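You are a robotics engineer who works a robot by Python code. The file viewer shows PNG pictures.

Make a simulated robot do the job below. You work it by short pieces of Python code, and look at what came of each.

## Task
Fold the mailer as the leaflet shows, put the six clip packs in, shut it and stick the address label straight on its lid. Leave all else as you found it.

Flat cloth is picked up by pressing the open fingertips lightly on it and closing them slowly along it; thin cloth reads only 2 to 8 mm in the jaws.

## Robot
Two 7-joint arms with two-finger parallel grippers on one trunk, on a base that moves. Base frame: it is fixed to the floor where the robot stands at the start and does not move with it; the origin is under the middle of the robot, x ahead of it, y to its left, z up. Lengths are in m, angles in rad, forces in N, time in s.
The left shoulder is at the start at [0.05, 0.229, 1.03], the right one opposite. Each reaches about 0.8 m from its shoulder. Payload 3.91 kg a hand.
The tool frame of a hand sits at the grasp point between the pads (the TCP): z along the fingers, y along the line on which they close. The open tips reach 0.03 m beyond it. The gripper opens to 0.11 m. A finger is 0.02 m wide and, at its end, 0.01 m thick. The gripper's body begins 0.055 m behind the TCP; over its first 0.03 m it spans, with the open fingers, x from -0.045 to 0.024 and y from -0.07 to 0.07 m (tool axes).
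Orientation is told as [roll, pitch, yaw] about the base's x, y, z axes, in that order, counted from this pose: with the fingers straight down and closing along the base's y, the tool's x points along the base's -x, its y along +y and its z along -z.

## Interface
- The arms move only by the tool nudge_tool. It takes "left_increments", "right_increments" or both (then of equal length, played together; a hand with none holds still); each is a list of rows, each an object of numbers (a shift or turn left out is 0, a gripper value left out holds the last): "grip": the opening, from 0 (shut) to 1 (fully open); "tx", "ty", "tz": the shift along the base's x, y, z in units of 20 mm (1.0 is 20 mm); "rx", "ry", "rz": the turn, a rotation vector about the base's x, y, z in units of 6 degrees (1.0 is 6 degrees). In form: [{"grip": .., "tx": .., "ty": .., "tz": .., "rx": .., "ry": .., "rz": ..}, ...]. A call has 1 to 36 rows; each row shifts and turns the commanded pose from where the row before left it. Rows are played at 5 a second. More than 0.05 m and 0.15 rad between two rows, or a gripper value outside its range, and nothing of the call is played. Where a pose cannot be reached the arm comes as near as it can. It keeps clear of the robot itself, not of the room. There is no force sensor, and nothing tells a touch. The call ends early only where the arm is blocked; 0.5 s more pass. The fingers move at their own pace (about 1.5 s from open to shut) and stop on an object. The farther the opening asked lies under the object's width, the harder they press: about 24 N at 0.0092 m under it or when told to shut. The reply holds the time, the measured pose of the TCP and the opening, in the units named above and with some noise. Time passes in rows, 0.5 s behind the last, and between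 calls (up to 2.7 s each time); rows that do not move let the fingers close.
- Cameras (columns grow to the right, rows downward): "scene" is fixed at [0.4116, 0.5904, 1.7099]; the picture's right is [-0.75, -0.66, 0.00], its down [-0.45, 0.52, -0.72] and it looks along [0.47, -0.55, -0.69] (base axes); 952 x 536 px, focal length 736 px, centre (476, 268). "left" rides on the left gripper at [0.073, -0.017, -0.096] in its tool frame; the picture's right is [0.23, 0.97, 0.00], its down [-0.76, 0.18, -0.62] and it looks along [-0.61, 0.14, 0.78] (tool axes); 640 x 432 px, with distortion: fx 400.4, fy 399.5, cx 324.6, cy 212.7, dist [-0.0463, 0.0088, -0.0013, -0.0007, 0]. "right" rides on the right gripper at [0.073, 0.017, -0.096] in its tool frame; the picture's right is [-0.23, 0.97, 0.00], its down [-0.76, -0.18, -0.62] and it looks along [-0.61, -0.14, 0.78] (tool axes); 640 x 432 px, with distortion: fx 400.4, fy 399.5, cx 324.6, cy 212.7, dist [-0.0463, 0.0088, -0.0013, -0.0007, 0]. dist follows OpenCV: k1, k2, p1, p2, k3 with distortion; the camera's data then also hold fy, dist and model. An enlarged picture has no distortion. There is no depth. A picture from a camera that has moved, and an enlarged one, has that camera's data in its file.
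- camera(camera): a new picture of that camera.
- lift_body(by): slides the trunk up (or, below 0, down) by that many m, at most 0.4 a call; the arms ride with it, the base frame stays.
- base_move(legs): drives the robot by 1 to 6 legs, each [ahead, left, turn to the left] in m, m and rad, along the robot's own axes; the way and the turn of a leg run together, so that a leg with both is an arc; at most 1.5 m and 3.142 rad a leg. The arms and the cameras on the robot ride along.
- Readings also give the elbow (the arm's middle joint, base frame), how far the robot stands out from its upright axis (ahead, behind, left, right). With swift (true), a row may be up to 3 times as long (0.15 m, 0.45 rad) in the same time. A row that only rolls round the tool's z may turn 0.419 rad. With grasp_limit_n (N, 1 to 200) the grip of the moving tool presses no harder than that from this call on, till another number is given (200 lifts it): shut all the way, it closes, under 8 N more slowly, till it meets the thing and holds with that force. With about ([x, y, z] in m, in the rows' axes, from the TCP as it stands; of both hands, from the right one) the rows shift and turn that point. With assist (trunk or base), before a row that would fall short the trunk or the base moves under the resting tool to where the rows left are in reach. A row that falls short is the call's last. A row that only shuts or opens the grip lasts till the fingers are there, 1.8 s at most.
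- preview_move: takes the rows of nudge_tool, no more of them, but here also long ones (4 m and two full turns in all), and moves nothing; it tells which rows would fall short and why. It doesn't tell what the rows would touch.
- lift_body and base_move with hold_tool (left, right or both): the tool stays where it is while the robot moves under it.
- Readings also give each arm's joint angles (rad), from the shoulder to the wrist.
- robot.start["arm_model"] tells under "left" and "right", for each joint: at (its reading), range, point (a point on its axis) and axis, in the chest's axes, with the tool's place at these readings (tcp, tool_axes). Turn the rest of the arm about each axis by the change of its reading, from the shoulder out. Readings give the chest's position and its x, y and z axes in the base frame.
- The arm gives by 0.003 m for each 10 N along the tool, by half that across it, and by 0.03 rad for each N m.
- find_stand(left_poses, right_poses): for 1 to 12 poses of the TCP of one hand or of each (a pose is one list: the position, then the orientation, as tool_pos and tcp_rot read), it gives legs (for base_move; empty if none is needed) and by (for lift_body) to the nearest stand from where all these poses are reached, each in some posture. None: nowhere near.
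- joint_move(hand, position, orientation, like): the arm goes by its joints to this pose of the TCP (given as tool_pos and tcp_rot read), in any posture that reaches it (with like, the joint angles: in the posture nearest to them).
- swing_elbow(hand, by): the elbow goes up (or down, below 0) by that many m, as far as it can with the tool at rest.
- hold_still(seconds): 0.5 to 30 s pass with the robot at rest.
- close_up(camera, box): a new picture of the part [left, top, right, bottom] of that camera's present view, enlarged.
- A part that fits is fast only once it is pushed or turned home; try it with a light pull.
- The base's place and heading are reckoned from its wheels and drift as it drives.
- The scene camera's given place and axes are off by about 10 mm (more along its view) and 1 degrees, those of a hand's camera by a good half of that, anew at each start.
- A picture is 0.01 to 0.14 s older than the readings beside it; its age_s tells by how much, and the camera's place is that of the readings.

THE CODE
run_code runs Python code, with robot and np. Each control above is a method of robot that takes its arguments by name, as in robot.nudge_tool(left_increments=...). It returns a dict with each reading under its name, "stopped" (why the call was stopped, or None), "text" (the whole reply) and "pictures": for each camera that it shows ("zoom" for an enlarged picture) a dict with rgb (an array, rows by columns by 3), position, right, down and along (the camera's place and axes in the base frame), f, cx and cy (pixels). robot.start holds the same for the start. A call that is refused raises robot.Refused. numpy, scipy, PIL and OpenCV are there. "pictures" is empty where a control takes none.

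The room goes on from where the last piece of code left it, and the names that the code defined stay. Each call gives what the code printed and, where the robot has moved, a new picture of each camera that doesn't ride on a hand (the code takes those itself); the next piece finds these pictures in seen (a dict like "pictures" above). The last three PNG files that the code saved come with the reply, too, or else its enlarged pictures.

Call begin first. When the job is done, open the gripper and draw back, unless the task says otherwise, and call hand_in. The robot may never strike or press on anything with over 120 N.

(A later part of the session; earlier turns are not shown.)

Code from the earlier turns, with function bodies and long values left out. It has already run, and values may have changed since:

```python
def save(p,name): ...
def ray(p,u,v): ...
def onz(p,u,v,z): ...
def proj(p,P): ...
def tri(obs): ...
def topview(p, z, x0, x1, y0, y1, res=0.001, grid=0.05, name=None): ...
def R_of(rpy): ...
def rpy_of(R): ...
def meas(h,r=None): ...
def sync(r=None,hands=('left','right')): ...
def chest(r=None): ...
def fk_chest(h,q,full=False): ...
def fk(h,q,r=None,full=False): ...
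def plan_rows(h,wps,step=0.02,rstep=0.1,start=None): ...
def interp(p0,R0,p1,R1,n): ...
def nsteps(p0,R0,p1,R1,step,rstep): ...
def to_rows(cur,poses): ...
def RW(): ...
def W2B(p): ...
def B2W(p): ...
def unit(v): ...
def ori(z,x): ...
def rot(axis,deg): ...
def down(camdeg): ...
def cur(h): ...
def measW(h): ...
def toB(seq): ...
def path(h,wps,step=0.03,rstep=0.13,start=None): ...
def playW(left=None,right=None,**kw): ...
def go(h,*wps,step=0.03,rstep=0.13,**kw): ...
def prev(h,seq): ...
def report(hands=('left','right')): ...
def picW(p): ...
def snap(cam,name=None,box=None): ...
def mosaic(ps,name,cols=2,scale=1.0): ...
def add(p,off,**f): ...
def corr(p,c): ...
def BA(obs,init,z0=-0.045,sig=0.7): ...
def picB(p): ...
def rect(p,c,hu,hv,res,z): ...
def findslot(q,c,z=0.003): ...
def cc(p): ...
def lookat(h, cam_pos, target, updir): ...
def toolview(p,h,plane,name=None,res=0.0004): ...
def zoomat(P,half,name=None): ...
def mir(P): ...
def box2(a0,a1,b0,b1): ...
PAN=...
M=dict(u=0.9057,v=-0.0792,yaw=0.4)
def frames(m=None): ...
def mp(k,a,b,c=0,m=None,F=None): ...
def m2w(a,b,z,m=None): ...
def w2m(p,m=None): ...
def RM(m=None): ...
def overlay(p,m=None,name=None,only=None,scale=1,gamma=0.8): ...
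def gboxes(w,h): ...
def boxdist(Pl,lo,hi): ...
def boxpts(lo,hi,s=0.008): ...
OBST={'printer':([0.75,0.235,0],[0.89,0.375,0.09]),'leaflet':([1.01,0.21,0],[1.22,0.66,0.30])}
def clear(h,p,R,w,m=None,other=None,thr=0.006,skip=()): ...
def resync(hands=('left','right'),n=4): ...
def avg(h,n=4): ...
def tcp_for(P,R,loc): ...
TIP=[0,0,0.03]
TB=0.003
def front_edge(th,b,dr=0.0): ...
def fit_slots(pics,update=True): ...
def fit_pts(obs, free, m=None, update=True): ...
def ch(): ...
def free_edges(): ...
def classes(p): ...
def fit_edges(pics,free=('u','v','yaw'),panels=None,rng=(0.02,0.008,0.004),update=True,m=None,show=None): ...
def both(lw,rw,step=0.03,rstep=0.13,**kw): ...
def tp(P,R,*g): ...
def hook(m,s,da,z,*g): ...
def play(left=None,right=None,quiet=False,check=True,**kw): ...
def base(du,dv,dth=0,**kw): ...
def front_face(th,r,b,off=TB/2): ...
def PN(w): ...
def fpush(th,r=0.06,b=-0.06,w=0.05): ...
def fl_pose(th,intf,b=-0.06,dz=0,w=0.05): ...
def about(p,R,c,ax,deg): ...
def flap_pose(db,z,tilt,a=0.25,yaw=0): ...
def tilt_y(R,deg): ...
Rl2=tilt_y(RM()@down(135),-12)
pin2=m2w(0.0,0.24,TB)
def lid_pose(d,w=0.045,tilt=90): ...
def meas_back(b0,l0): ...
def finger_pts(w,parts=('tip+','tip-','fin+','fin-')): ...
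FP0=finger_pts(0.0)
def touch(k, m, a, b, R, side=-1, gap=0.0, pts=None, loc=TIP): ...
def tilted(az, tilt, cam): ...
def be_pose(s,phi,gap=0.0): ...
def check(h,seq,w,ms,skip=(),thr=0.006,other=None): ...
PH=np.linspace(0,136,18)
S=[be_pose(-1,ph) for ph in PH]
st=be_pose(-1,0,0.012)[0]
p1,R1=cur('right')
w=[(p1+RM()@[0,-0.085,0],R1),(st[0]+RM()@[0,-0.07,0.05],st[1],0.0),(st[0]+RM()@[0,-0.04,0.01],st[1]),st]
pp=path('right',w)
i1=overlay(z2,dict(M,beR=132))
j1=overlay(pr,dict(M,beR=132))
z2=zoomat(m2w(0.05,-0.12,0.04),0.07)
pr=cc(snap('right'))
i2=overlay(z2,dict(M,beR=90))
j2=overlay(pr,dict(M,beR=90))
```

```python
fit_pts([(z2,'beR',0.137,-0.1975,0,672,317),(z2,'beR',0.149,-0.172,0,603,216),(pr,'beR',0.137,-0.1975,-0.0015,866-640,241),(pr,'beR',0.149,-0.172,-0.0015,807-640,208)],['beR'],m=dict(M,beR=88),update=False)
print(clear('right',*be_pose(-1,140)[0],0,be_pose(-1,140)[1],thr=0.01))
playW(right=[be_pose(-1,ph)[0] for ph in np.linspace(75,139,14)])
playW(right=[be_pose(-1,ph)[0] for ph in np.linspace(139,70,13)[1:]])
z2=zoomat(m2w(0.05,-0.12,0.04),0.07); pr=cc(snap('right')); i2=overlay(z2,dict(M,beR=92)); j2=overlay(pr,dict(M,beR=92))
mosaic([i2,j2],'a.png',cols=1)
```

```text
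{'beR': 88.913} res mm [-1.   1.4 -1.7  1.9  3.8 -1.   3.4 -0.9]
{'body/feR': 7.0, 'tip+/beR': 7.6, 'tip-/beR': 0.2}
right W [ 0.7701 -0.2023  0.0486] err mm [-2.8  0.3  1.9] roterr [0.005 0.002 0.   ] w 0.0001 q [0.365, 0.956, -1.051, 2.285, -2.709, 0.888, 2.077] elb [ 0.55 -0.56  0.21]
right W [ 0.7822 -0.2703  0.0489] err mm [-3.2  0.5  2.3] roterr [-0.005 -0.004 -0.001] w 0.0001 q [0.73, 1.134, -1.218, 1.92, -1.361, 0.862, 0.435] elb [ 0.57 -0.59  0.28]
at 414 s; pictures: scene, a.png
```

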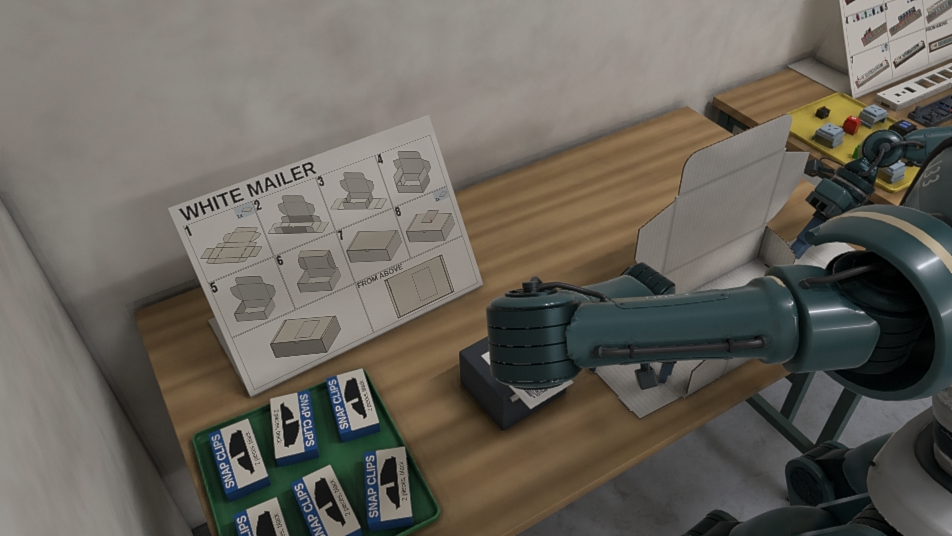

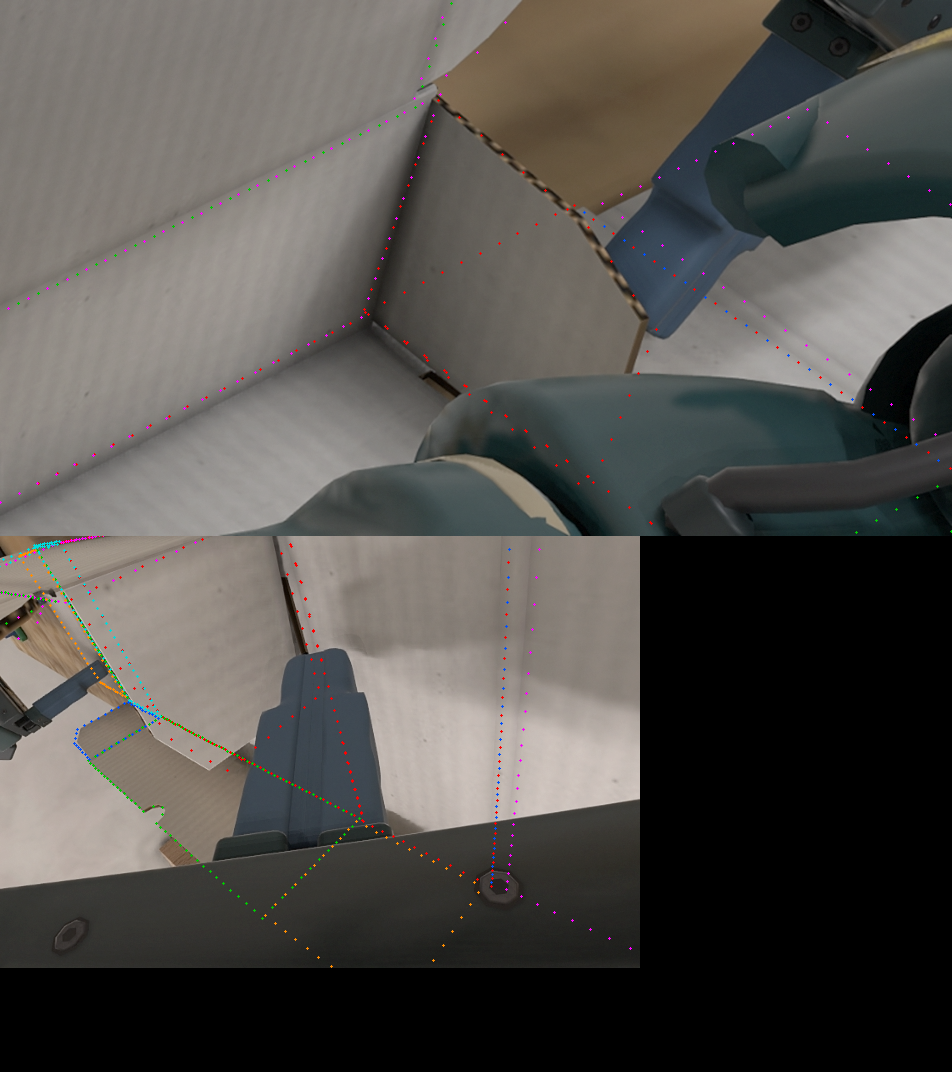

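```python
M.update(beR=94,back=90)
def fe_pose(s,phi,gap=0.0):
    k='feL' if s>0 else 'feR'; m=dict(M); m[k]=phi
    R=RM()@rot([1,0,0],-s*8)@down(-s*90)
    return touch(k,m,-0.0795-0.020,s*(0.123+0.052),R,gap=gap),m
S=[fe_pose(-1,ph) for ph in np.linspace(0,139,18)]
check('right',[s[0] for s in S],0,[s[1] for s in S],skip=['feR'],thr=0.012)
st=fe_pose(-1,0,0.012)[0]; p1,R1=cur('right')
w=[(p1+RM()@[0,-0.03,0.05],R1),(st[0]+[0.03,-0.03,0.085],st[1]),(st[0]+[0,0,0.08],st[1]),st]
pp=path('right',w); check('right',pp,0.0,[M]*len(pp),thr=0.01); print(prev('right',pp+[s[0] for s in S]))
```

```text
right hand would fall short: row 8, 9, 10 (row 8: joint 4 at its end (1 is at the shoulder); short by 0.023 m and 0.105 rad; another posture of the arm reaches the last pose; with assist the robot looks for a place from which the rows are in reach)
at 414 s; pictures: scene
```

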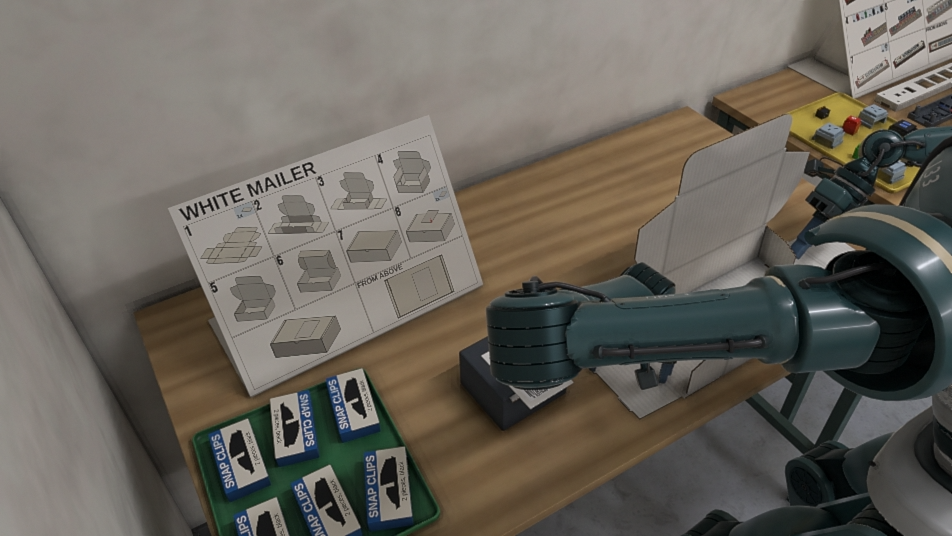

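```python
go('right',w[0],(w[0][0]+[0,-0.03,0.04],RM()@rot([1,0,0],15)@down(60)))
go('left',tp(pin2+[0,0.005,0.03],Rl2),tp(pin2+[0.02,0.02,0.10],Rl2))
base(-0.09,0)
pin2=m2w(0.0,0.24,TB); Rl2=tilt_y(RM()@down(135),-12)
go('left',tp(pin2+[0,0,0.09],Rl2),tp(pin2+[0,0,0.008],Rl2)); go('left',tp(pin2+[0,0,-0.006],Rl2),step=0.004)
go('right',w[1],w[2])
pr=cc(snap('right')); z=zoomat(m2w(0.0,-0.08,0.10),0.2); m=fit_edges([pr],rng=(0.008,0.004),update=False); mosaic([overlay(z),overlay(pr)],'a.png',cols=1)
```

```text
right W [ 0.7847 -0.331   0.1382] err mm [-1.4 -0.1  1.6] roterr [-0.002 -0.004 -0.   ] w 0.0001 q [0.984, 1.208, -1.129, 2.129, -1.628, 1.384, -0.204] elb [ 0.58 -0.6   0.32]
left W [0.7588 0.1655 0.1314] err mm [ 1.3 -1.  -0.9] roterr [ 0.001 -0.    -0.002] w 0.0936 q [1.784, 1.281, -2.08, 2.334, -1.808, 1.108, -2.824] elb [0.57 0.44 0.4 ]
chest [ 0.3286 -0.0867  0.3852] heading 0.008000000000000007
left W [0.7407 0.1458 0.0387] err mm [ 2.8  1.1 -1.6] roterr [-0.    -0.     0.004] w 0.0936 q [1.538, 0.972, -2.093, 1.957, -1.894, 0.874, -2.812] elb [0.56 0.39 0.37]
left W [0.74   0.1452 0.0349] err mm [2.2 0.5 8.6] roterr [-0.    -0.003  0.004] w 0.0936 q [1.524, 0.969, -2.091, 1.948, -1.906, 0.864, -2.81] elb [0.57 0.39 0.37]
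right W [ 0.6477 -0.2793  0.1337] err mm [1.5 1.7 1.6] roterr [-0.004 -0.     0.001] w 0.0001 q [0.997, 1.068, -1.199, 2.328, -1.808, 1.524, -0.389] elb [ 0.52 -0.57  0.3 ]
fit {'u': 0.7418, 'v': -0.1004, 'yaw': 1.7422} n 33 med 0.26 {'outR': 7, 'inR': 24}
at 427 s; pictures: scene, a.png
```

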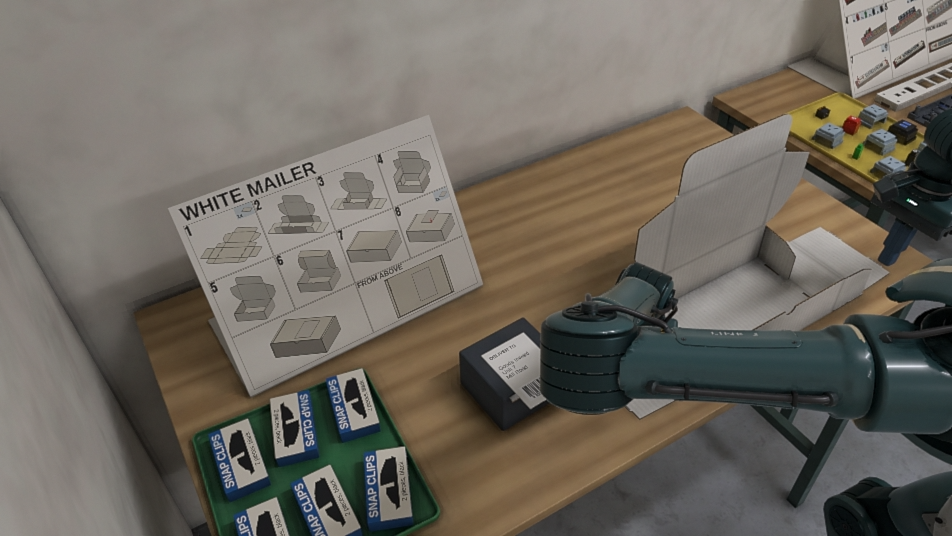

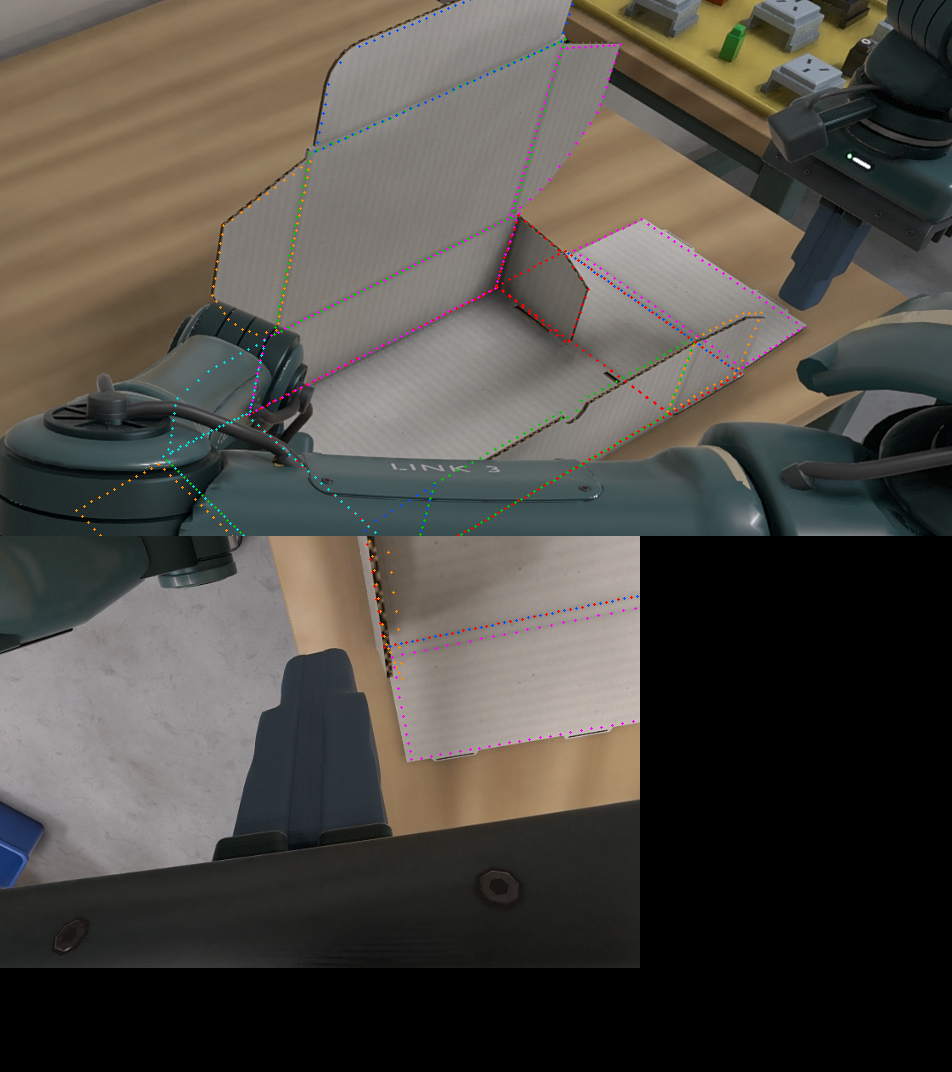

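```python
fit_edges([pr,z],free=('u','v','back','lid'),rng=(0.008,0.004))
st=fe_pose(-1,0,0.012)[0]
go('right',(st[0]+[0,0,0.08],st[1]),st,step=0.015)
playW(right=[fe_pose(-1,ph)[0] for ph in np.linspace(0,137,26)])
z2=zoomat(m2w(-0.03,-0.12,0.04),0.08); pr=cc(snap('right')); i1=overlay(z2,dict(M,feR=137)); j1=overlay(pr,dict(M,feR=137))
playW(right=[fe_pose(-1,ph)[0] for ph in np.linspace(137,70,13)[1:]])
z2=zoomat(m2w(-0.03,-0.12,0.04),0.08); pr=cc(snap('right')); i2=overlay(z2,dict(M,feR=92)); j2=overlay(pr,dict(M,feR=92))
mosaic([i1,i2],'a.png',cols=1); mosaic([j1,j2],'b.png')
```

```text
fit {'u': 0.745, 'v': -0.1008, 'back': 87.5234, 'lid': 0.9529} n 166 med 0.52 {'inR': 57, 'base': 8, 'front': 9, 'feR': 9, 'beR': 2, 'lid': 1, 'tuck': 19, 'flL': 16, 'flR': 16, 'outR': 10}
right W [ 0.6451 -0.281   0.0542] err mm [1.4 1.3 2.1] roterr [-0.004  0.002  0.001] w 0.0001 q [0.834, 1.047, -1.304, 2.229, -2.023, 1.365, -0.443] elb [ 0.51 -0.57  0.28]
right W [ 0.7175 -0.2015  0.0517] err mm [1.4 0.5 2.2] roterr [-0.004 -0.001  0.001] w 0.0001 q [0.958, 0.693, -1.333, 1.922, -2.009, 1.443, -0.419] elb [ 0.59 -0.5   0.25]
right W [ 0.7155 -0.2598  0.0524] err mm [2.  0.5 2.7] roterr [-0.001 -0.     0.003] w 0.0001 q [0.934, 0.866, -1.306, 1.967, -1.962, 1.393, -0.536] elb [ 0.56 -0.54  0.27]
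at 437 s; pictures: scene, a.png, b.png
```

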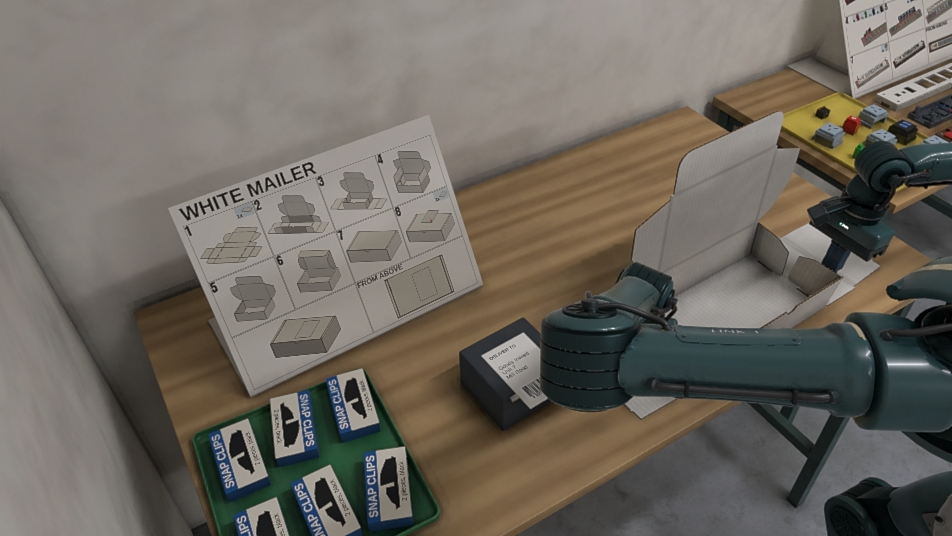

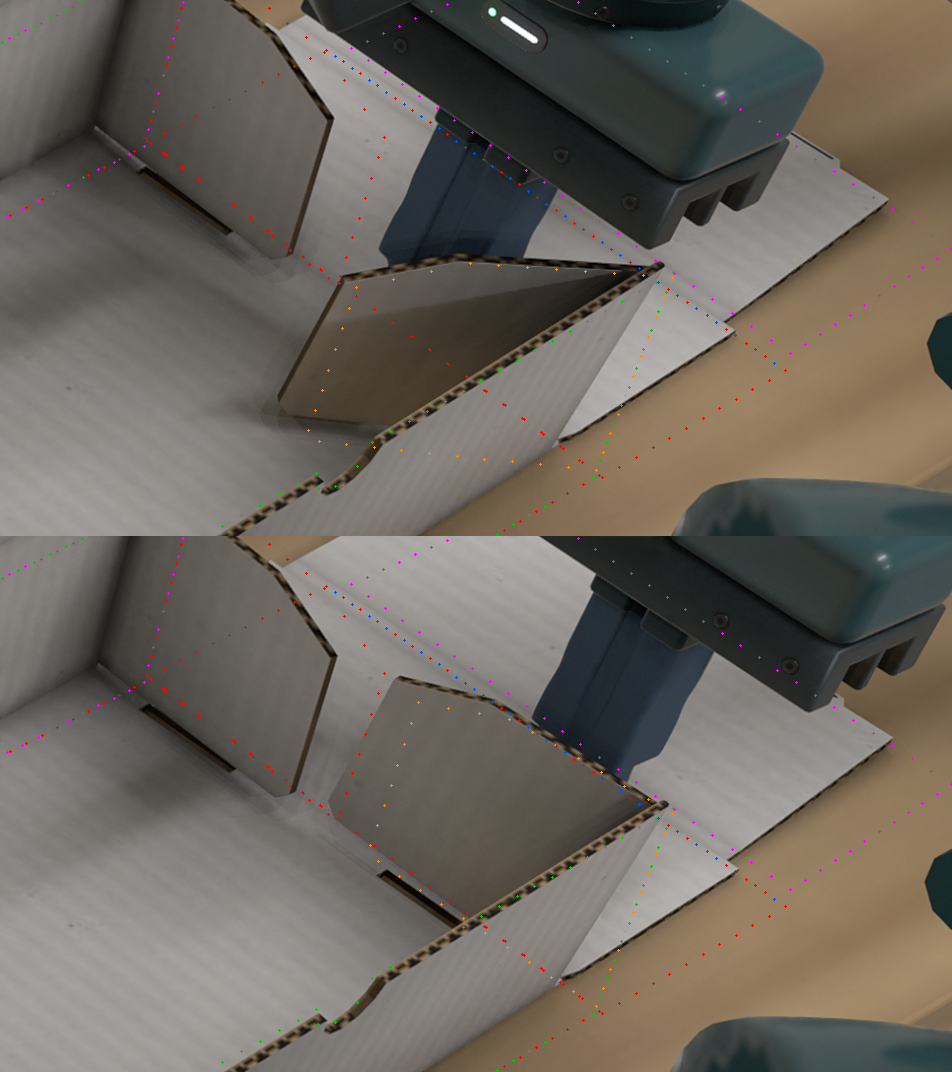

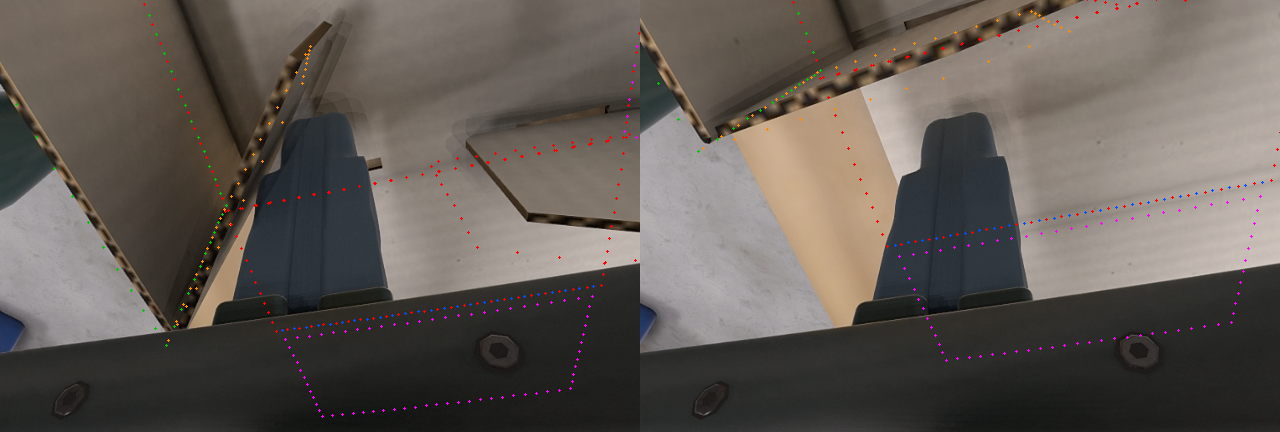

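```python
go('right',(cur('right')[0]+[0,-0.02,0.0],),(cur('right')[0]+[0,-0.04,0.09],))
pr=cc(snap('right')); pl=cc(snap('left')); z=zoomat(m2w(0.0,-0.08,0.10),0.2); z2=zoomat(m2w(-0.0,-0.14,0.04),0.10)
M.update(u=0.757,yaw=4,front=84,feR=92)
fit_edges([pr,pl,z,z2],free=('u','v','yaw'),panels=['inR','outR','inL','outL','base'],rng=(0.012,0.008,0.004))
fit_edges([z,z2],free=('back','lid'),panels=['lid','tuck','flL','flR'],rng=(0.012,0.008,0.004))
mosaic([overlay(z),overlay(z2)],'a.png',cols=1); mosaic([overlay(pl),overlay(pr)],'b.png')
```

```text
right W [ 0.7175 -0.3008  0.1406] err mm [ 4.  -0.5  0.9] roterr [-0.001 -0.     0.003] w 0.0001 q [1.061, 1.016, -1.18, 2.077, -1.747, 1.538, -0.586] elb [ 0.54 -0.57  0.31]
fit {'u': 0.7526, 'v': -0.0992, 'yaw': 3.7504} n 150 med 0.56 {'outR': 24, 'inR': 87, 'base': 13}
fit {'back': 87.3888, 'lid': 0.5708} n 53 med 0.49 {'lid': 1, 'tuck': 15, 'flL': 14, 'flR': 15}
at 439 s; pictures: scene, a.png, b.png
```

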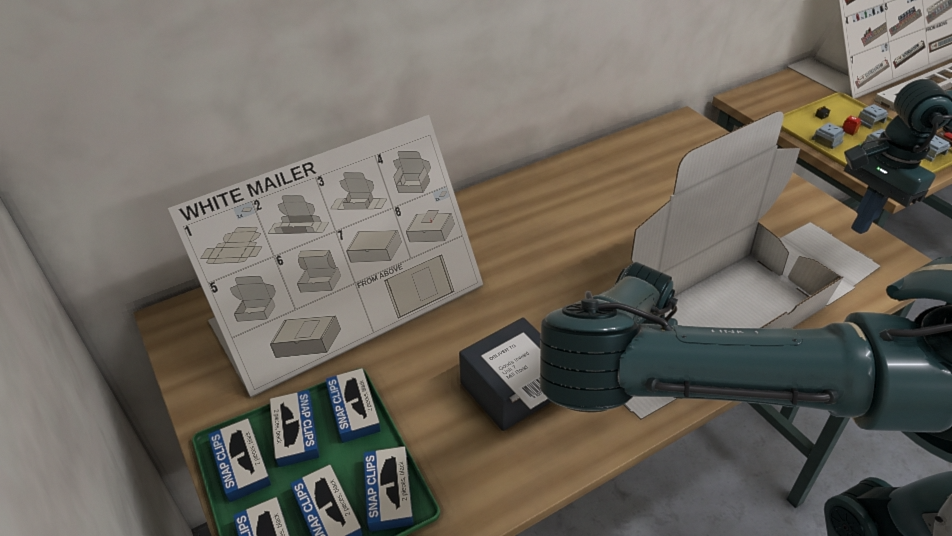

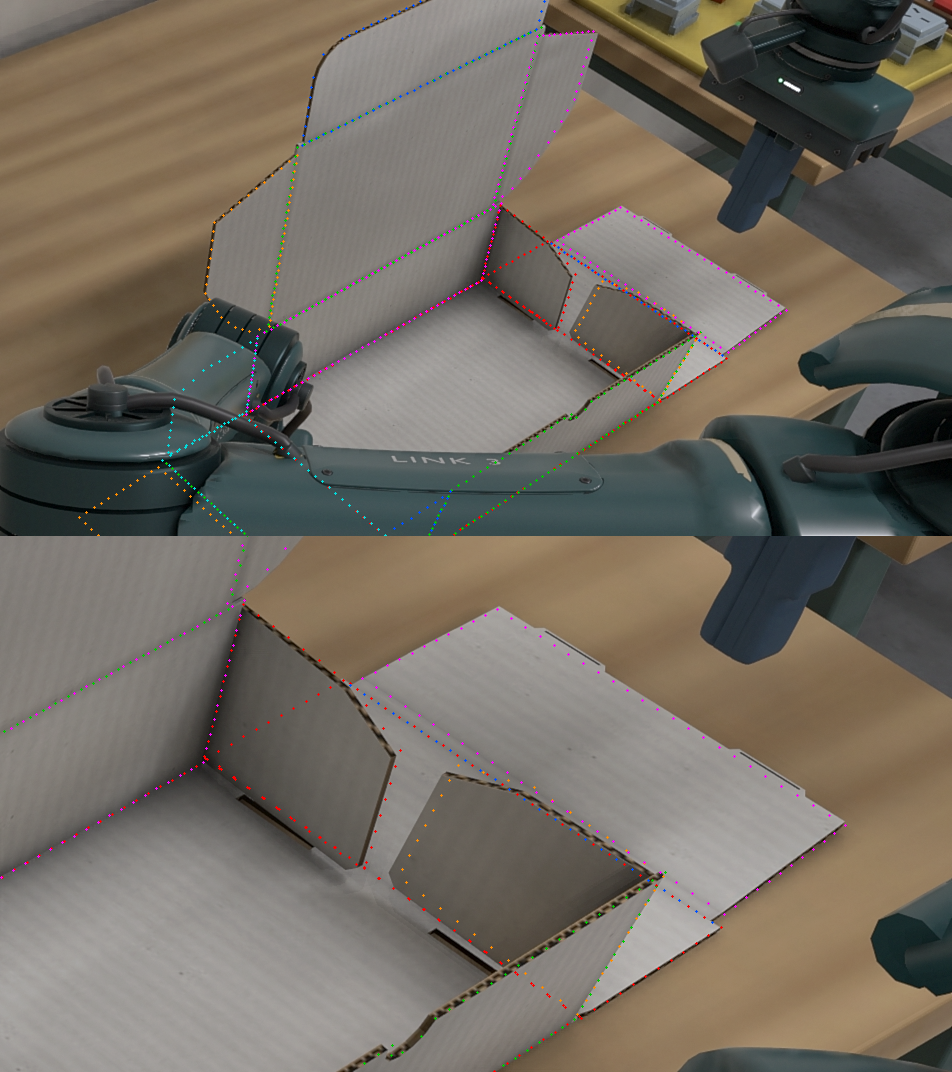

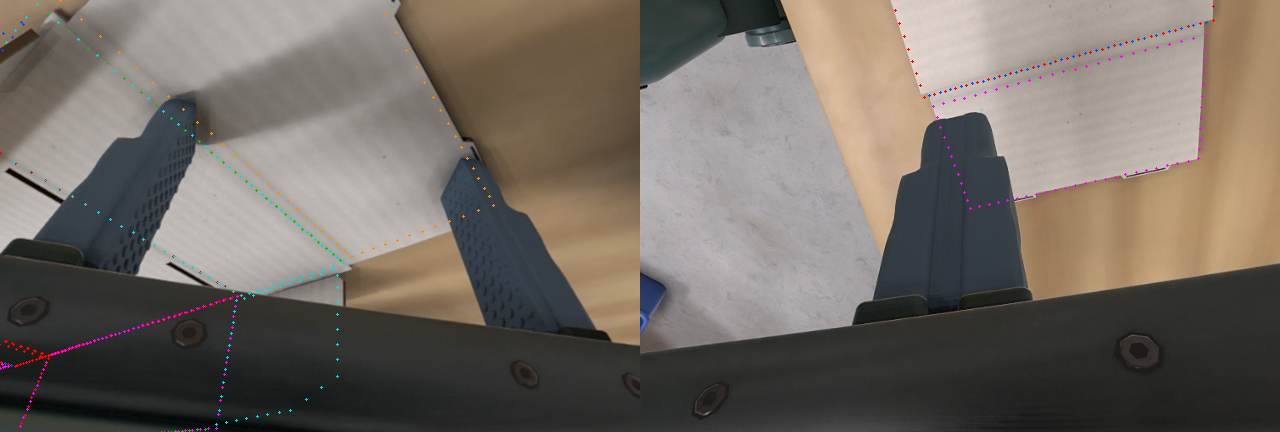

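```python
M.update(beR=95,feR=96,front=84)
go('left',tp(pin2+[0,0.005,0.03],Rl2),tp(pin2+[-0.02,0.03,0.15],RM()@down(160)))
PR=[]
for v in [([0.70,0.26,0.20],down(180)),([0.76,0.22,0.20],down(240)),([0.78,0.30,0.18],rot([0,1,0],-20)@down(330))]:
    go('left',v+(1.0,)); robot.hold_still(seconds=0.5); PR.append(cc(snap('left')))
mosaic(PR,'a.png')
go('left',([0.70,0.36,0.25],down(330)))
zp=zoomat([0.82,0.29,0.04],0.09,'b.png')
```

```text
left W [0.723  0.1709 0.184 ] err mm [0.7 0.5 1. ] roterr [-0.002 -0.004  0.006] w 0.0936 q [1.861, 1.054, -1.967, 2.063, -1.515, 1.375, -2.45] elb [0.54 0.4  0.43]
left W [0.7007 0.2624 0.2008] err mm [0.7 2.4 0.8] roterr [-0.005 -0.001 -0.003] w 0.1098 q [1.916, 1.349, -1.932, 2.072, -1.513, 1.511, -2.443] elb [0.46 0.44 0.41]
left W [0.7612 0.221  0.1996] err mm [ 1.2  1.  -0.4] roterr [-0.003  0.001  0.005] w 0.1098 q [1.881, 1.089, -1.943, 1.874, -1.459, 1.438, -1.344] elb [0.53 0.41 0.43]
left W [0.7796 0.3016 0.1808] err mm [-0.4  1.6  0.8] roterr [-0.004  0.003 -0.   ] w 0.1098 q [1.871, 1.37, -1.974, 1.948, -1.749, 1.159, 0.087] elb [0.45 0.44 0.4 ]
left W [0.7011 0.3629 0.2504] err mm [1.1 2.9 0.4] roterr [-0.003  0.003 -0.001] w 0.1098 q [2.007, 1.487, -1.838, 1.857, -1.487, 1.724, -0.159] elb [0.42 0.45 0.39]
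at 450 s; pictures: scene, a.png, b.png
```

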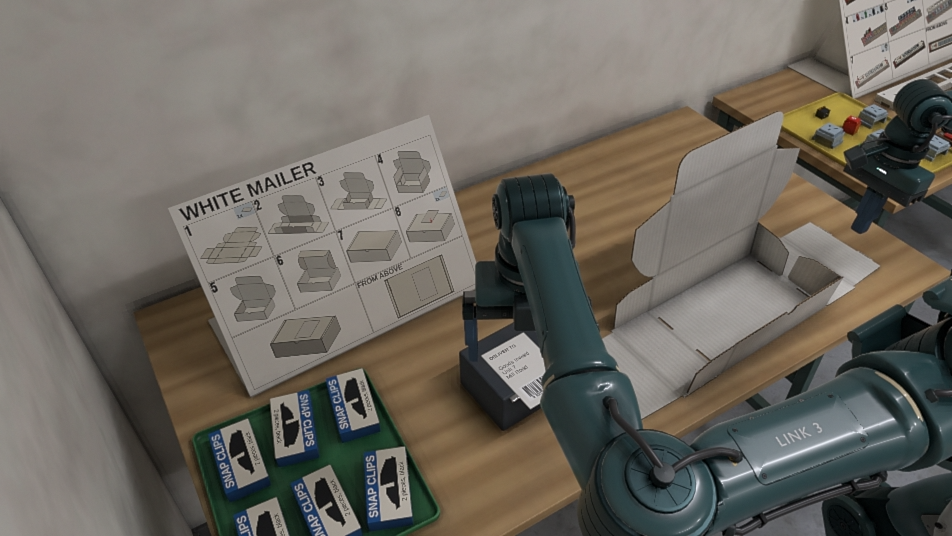

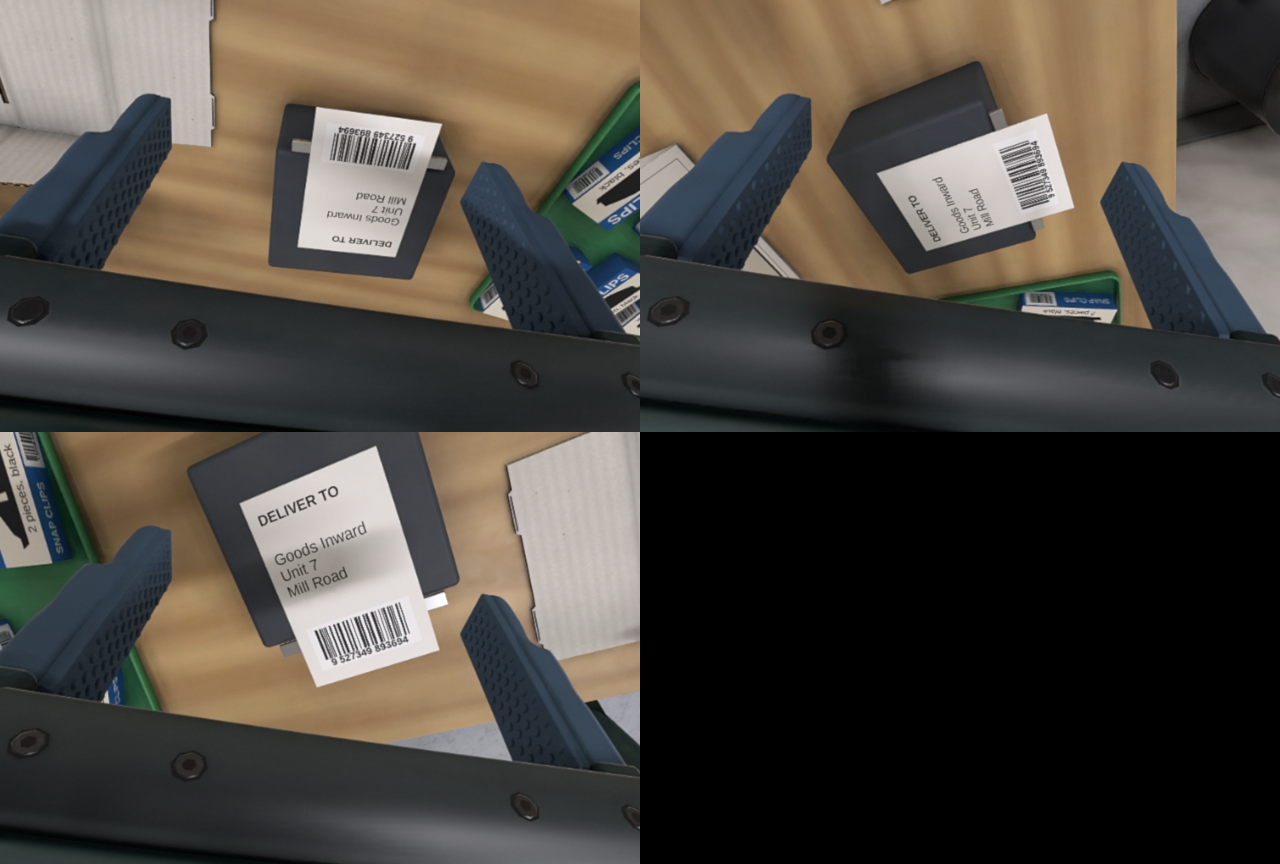

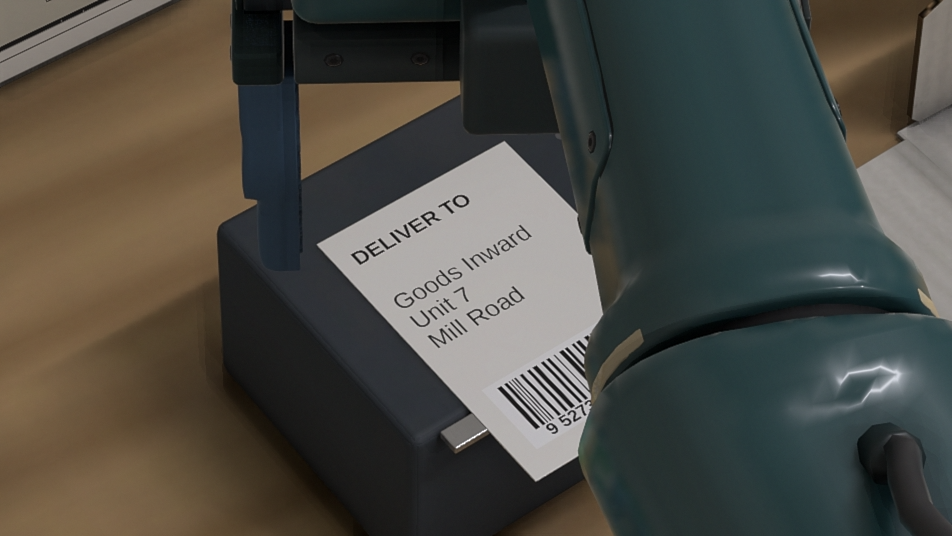

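```python
LAB={}
LAB['TL']=tri([(PR[0],395,257),(PR[1],925-640,251),(PR[2],240,503-432),(zp,317,244)])
LAB['TR']=tri([(PR[0],298,247),(PR[1],877-640,172),(PR[2],376,447-432),(zp,505,142)])
LAB['BL']=tri([(PR[0],442,123),(PR[1],1073-640,208),(PR[2],317,687-432),(zp,536,481)])
LAB['BR']=tri([(PR[0],317,107),(PR[1],1047-640,114),(PR[2],439,650-432)])
for k,v in LAB.items(): print(k,v[0],np.round(np.array(v[1])*1000,1))
for uv in [(268,266),(413,279),(456,175),(276,148)]: print(onz(PR[0],*uv,LAB['TL'][0][2]))
z=zoomat(m2w(0.0,0.0,0.10),0.2); z2=zoomat(m2w(0,0.12,0.04),0.10)
fit_edges([z,z2,PR[0],PR[2]],free=('u','v','yaw'),panels=['inR','outR','outL','base'],rng=(0.006,0.004))
fit_edges([z,z2],free=('back','lid'),panels=['lid','tuck','flL','flR','beL'],rng=(0.008,0.004))
mosaic([overlay(z),overlay(z2)],'a.png',cols=1)
```

```text
TL [0.8323 0.3452 0.0771] [1.1 0.9 1.5 1.2]
TR [0.8375 0.2695 0.0772] [1.6 0.6 0.9 1.1]
BL [0.7184 0.3363 0.0766] [0.9 1.2 1.5 1.1]
BR [0.7247 0.2607 0.0783] [0.8 0.4 1. ]
[0.8655 0.2507 0.0771]
[0.8548 0.369  0.0771]
[0.7517 0.3608 0.0771]
[0.7576 0.242  0.0771]
fit {'u': 0.7527, 'v': -0.1, 'yaw': 3.8267} n 75 med 0.32 {'base': 29, 'outR': 9, 'inR': 35}
fit {'back': 85.1704, 'lid': 3.6323} n 81 med 0.76 {'beL': 16, 'lid': 1, 'tuck': 10, 'flL': 23}
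at 450 s; pictures: a.png
```

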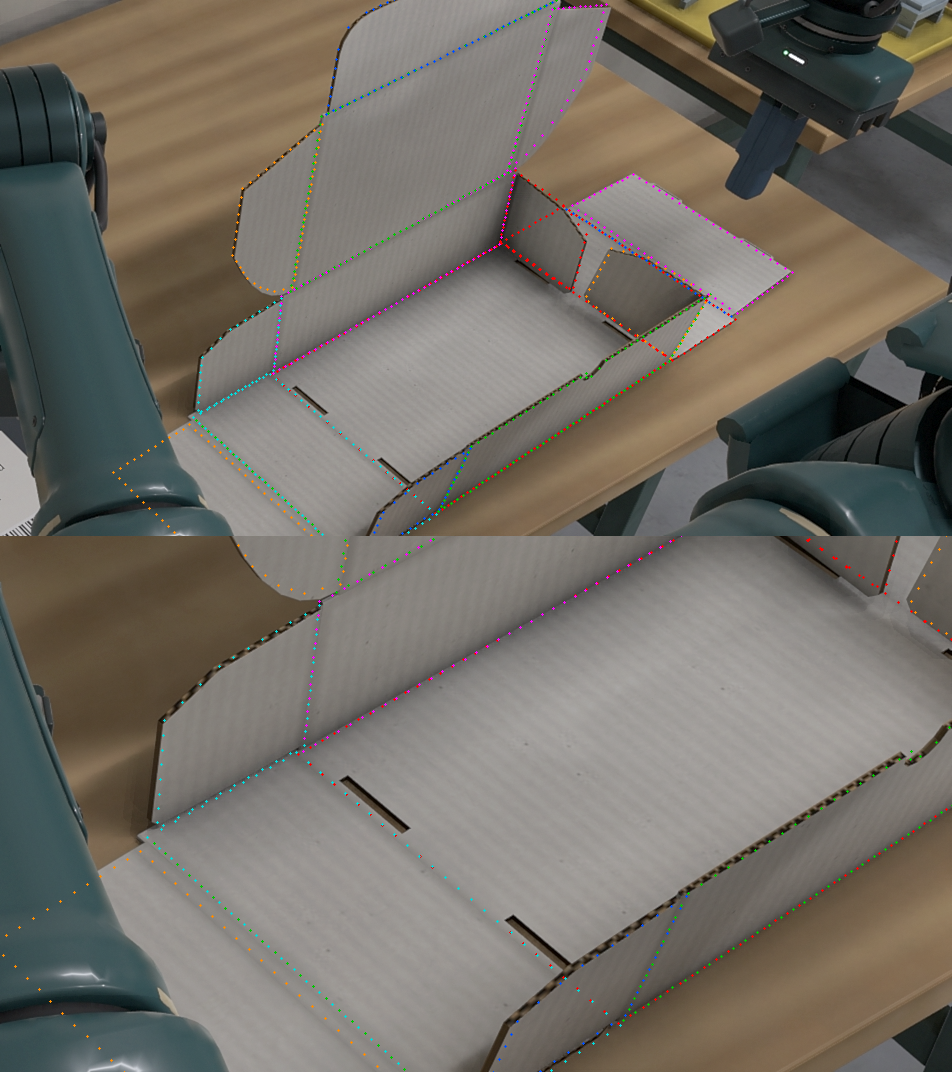

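```python
OBST['printer']=([0.715,0.24,0],[0.87,0.372,0.08])
fit_slots([z2,z],update=False); M.update(u=0.7527,v=-0.099,yaw=3.6,back=87,lid=1,inL=1.5)
Rp=RM()@down(180); pinR=m2w(-0.005,-0.05,TB)
wR=[tp(pinR+[0,0,0.13],Rp,0.7),tp(pinR+[0,0,0.008],Rp)]
print(clear('right',*wR[-1],0.077,thr=0.012))
oth=wR[-1]+(0.077,)
def be_pose(s,phi,gap=0.0,cam=None):
    k='beL' if s>0 else 'beR'; m=dict(M); m[k]=phi
    az=s*(90+max(0,phi-80)*0.7)
    return touch(k,m,0.0795+0.022,s*(0.123+0.052),tilted(az,42,cam or -s),gap=gap),m
S=[be_pose(1,ph) for ph in np.linspace(0,138,18)]
check('left',[s[0] for s in S],0,[s[1] for s in S],skip=['beL'],thr=0.012,other=oth)
st=be_pose(1,0,0.012)[0]
wL=[(st[0]+RM()@[0,0.07,0.12],st[1],0.0),(st[0]+RM()@[0,0.03,0.03],st[1]),st]
pp=path('left',wL); check('left',pp,0.0,[M]*len(pp),thr=0.01); print(prev('left',pp+[s[0] for s in S])); print(prev('right',path('right',wR)))
```

```text
few slots [[0.0418 0.1192]
 [0.0418 0.1192]] [[0.7877 0.0246]
 [0.7881 0.0247]]
{'tip+/base': 8.0, 'tip-/base': 8.0, 'fin-/feR': 11.2, 'tip+/table': 11.0, 'tip-/table': 11.0}
every row is in reach
every row is in reach
at 450 s; pictures: scene
```

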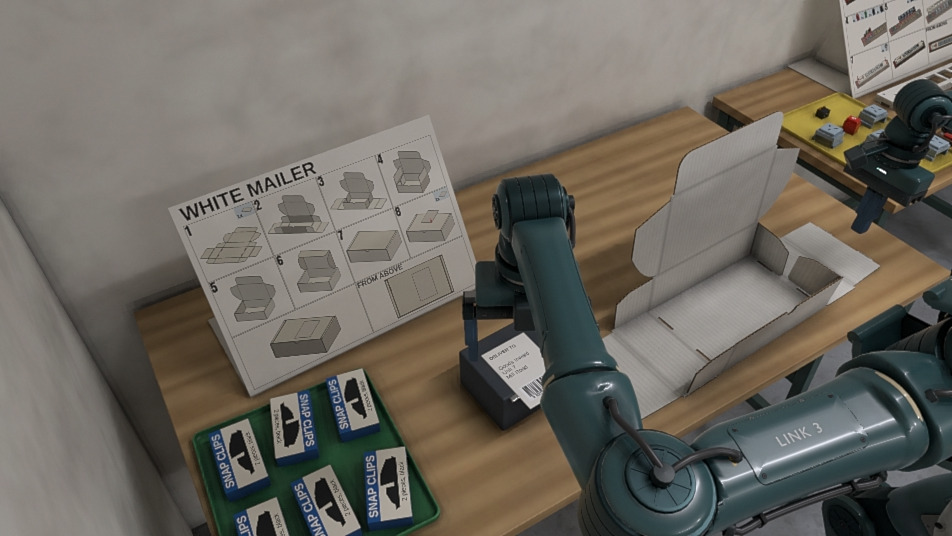

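```python
pp=path('right',wR); check('right',pp[:-1],0.077,[M]*len(pp),thr=0.008)
go('right',wR[0]); robot.hold_still(seconds=0.7); go('right',wR[1],step=0.02); go('right',tp(pinR+[0,0,-0.009],Rp),step=0.004)
go('left',wL[0]); robot.hold_still(seconds=0.7); go('left',*wL[1:],step=0.015)
playW(left=[be_pose(1,ph)[0] for ph in np.linspace(0,137,26)])
pl=cc(snap('left')); j1=overlay(pl,dict(M,beL=137))
playW(left=[be_pose(1,ph)[0] for ph in np.linspace(137,70,13)[1:]])
z2=zoomat(m2w(0.03,0.12,0.04),0.08); pl=cc(snap('left')); i2=overlay(z2,dict(M,beL=93),name='a.png'); j2=overlay(pl,dict(M,beL=93))
mosaic([j1,j2],'b.png')
```

```text
right W [ 0.7523 -0.149   0.1637] err mm [1.4 0.3 0.7] roterr [ 0.003 -0.001  0.003] w 0.0767 q [1.312, 0.454, -1.347, 1.806, -1.772, 1.724, -1.888] elb [ 0.66 -0.43  0.31]
right W [ 0.7529 -0.1486  0.0422] err mm [2.  0.7 1.2] roterr [ 0.003 -0.001  0.003] w 0.0767 q [1.134, 0.438, -1.494, 1.691, -1.974, 1.506, -1.95] elb [ 0.64 -0.43  0.26]
right W [ 0.7523 -0.148   0.0346] err mm [ 1.4  1.2 10.6] roterr [0.001 0.    0.001] w 0.0768 q [1.121, 0.431, -1.504, 1.674, -1.99, 1.491, -1.953] elb [ 0.64 -0.42  0.26]
left W [0.8438 0.1728 0.1666] err mm [1.  0.6 2.2] roterr [-0.001 -0.001  0.005] w 0.0243 q [1.585, 0.995, -1.841, 1.403, -0.768, 1.077, 0.175] elb [0.56 0.39 0.38]
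left W [0.8479 0.1053 0.0455] err mm [0.7 2.9 1.1] roterr [-0.001 -0.003  0.005] w 0.0 q [1.323, 0.777, -1.85, 1.269, -0.759, 0.829, 0.072] elb [0.6  0.34 0.33]
left W [0.7718 0.0114 0.0487] err mm [0.8 1.9 0.7] roterr [0.001 0.001 0.006] w 0.0 q [0.609, 0.791, -1.094, 1.977, -2.442, 0.855, 1.857] elb [0.51 0.35 0.2 ]
left W [0.7784 0.0772 0.0496] err mm [0.6 1.9 1.5] roterr [ 0.001 -0.005  0.006] w 0.0 q [0.808, 0.899, -1.155, 1.641, -1.395, 0.955, 0.485] elb [0.53 0.37 0.25]
at 474 s; pictures: scene, a.png, b.png
```

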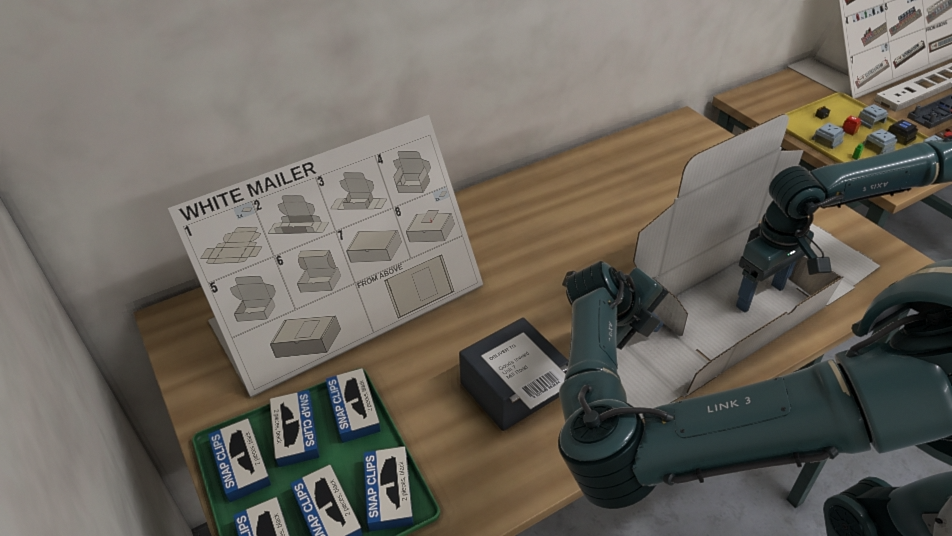

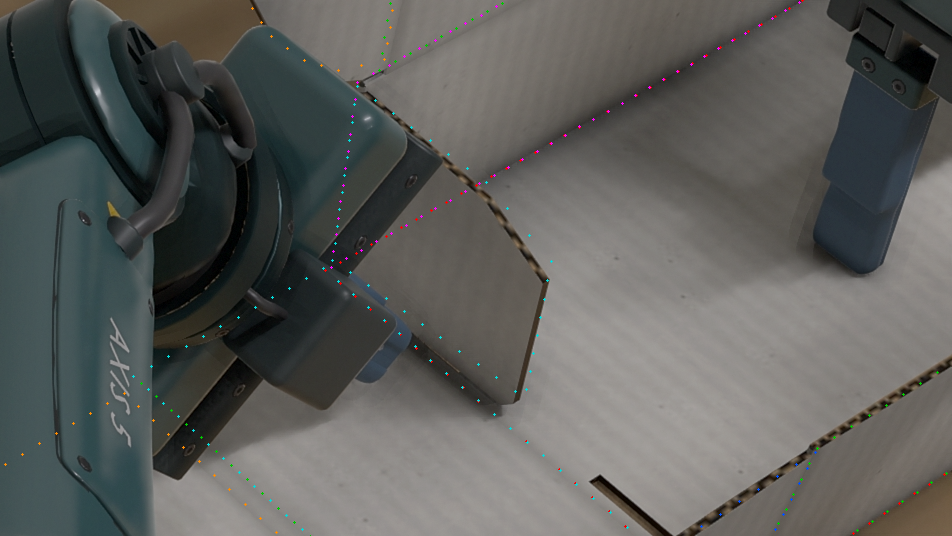

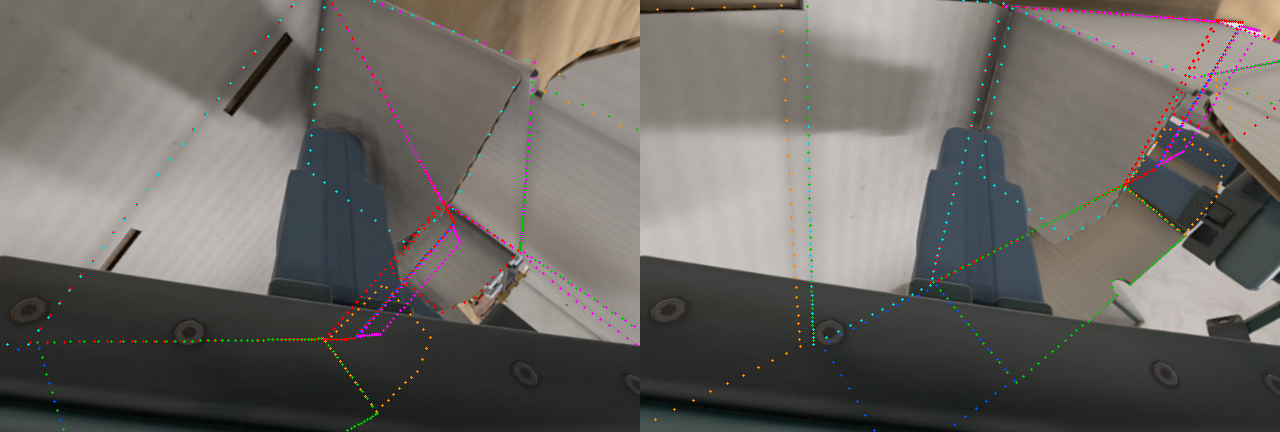

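```python
M.update(beL=94,back=89.5,lid=0,front=85)
def fe_pose(s,phi,gap=0.0):
    k='feL' if s>0 else 'feR'; m=dict(M); m[k]=phi
    R=RM()@rot([1,0,0],-s*12)@rot([0,1,0],-10)@down(0)
    return touch(k,m,-0.0795-0.017,s*(0.123+0.052),R,gap=gap),m
S=[fe_pose(1,ph) for ph in np.linspace(0,139,18)]
check('left',[s[0] for s in S],0,[s[1] for s in S],skip=['feL'],thr=0.010,other=cur('right')+(0.077,))
st=fe_pose(1,0,0.012)[0]; p1,R1=cur('left')
w=[(p1+RM()@[0,0.03,0.05],R1),(st[0]+[0.03,0.03,0.085],st[1]),(st[0]+[0,0,0.08],st[1]),st]
pp=path('left',w); check('left',pp,0.0,[M]*len(pp),thr=0.01); print(prev('left',pp+[s[0] for s in S]))
```

```text
[0.631 0.075 0.099] {'tip+/feL': 7.4, 'tip-/feL': 7.6}
[0.631 0.075 0.072] {'tip+/feL': 9.7, 'tip-/feL': 9.9}
every row is in reach
at 474 s; pictures: scene
```

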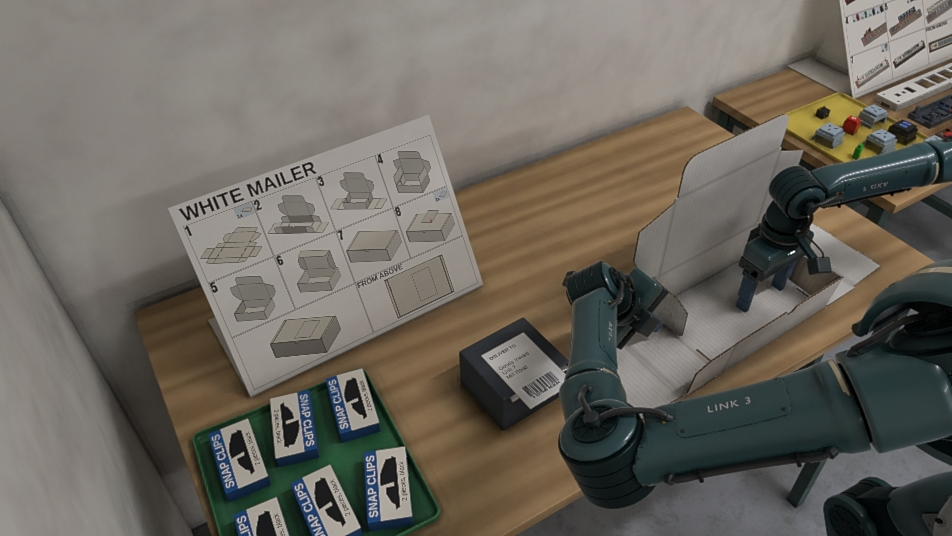

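```python
go('left',*w[:3],step=0.02); go('left',w[3],step=0.012)
playW(left=[fe_pose(1,ph)[0] for ph in np.linspace(0,136,26)])
pl=cc(snap('left')); j1=overlay(pl,dict(M,feL=136))
playW(left=[fe_pose(1,ph)[0] for ph in np.linspace(136,70,13)[1:]])
pl=cc(snap('left')); j2=overlay(pl,dict(M,feL=93)); mosaic([j1,j2],'b.png')
go('left',(cur('left')[0]+[0,0.02,0.0],),(cur('left')[0]+[0,0.04,0.10],),([0.70,0.38,0.22],down(-30)))
z=zoomat(m2w(0.0,0.0,0.04),0.14); overlay(z,dict(M,feL=93),name='a.png');
```

```text
left W [0.6319 0.0765 0.126 ] err mm [0.6 1.7 0.8] roterr [-0.003 -0.006  0.003] w 0.0 q [0.965, 1.056, -1.293, 2.482, -2.098, 1.405, 1.457] elb [0.51 0.4  0.29]
left W [0.6308 0.0786 0.0446] err mm [-0.5  3.7 -0.6] roterr [-0.003 -0.004  0.002] w 0.0 q [0.815, 1.035, -1.428, 2.346, -2.337, 1.232, 1.421] elb [0.5  0.4  0.27]
left W [0.7065 0.0029 0.0523] err mm [-1.3  1.5  0.8] roterr [-0.003 -0.004  0.002] w 0.0 q [0.941, 0.695, -1.395, 2.059, -2.238, 1.339, 1.41] elb [0.58 0.33 0.24]
left W [0.7025 0.0612 0.0515] err mm [2.1 3.1 0.3] roterr [-0.005 -0.004  0.002] w 0.0 q [0.909, 0.887, -1.367, 2.128, -2.196, 1.262, 1.311] elb [0.54 0.37 0.26]
left W [0.7003 0.3832 0.2215] err mm [0.3 3.2 1.5] roterr [-0.004 -0.002 -0.001] w 0.0 q [1.152, 1.518, -1.061, 1.824, -1.566, 1.663, -0.23] elb [0.41 0.45 0.38]
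at 490 s; pictures: scene, b.png, a.png
```

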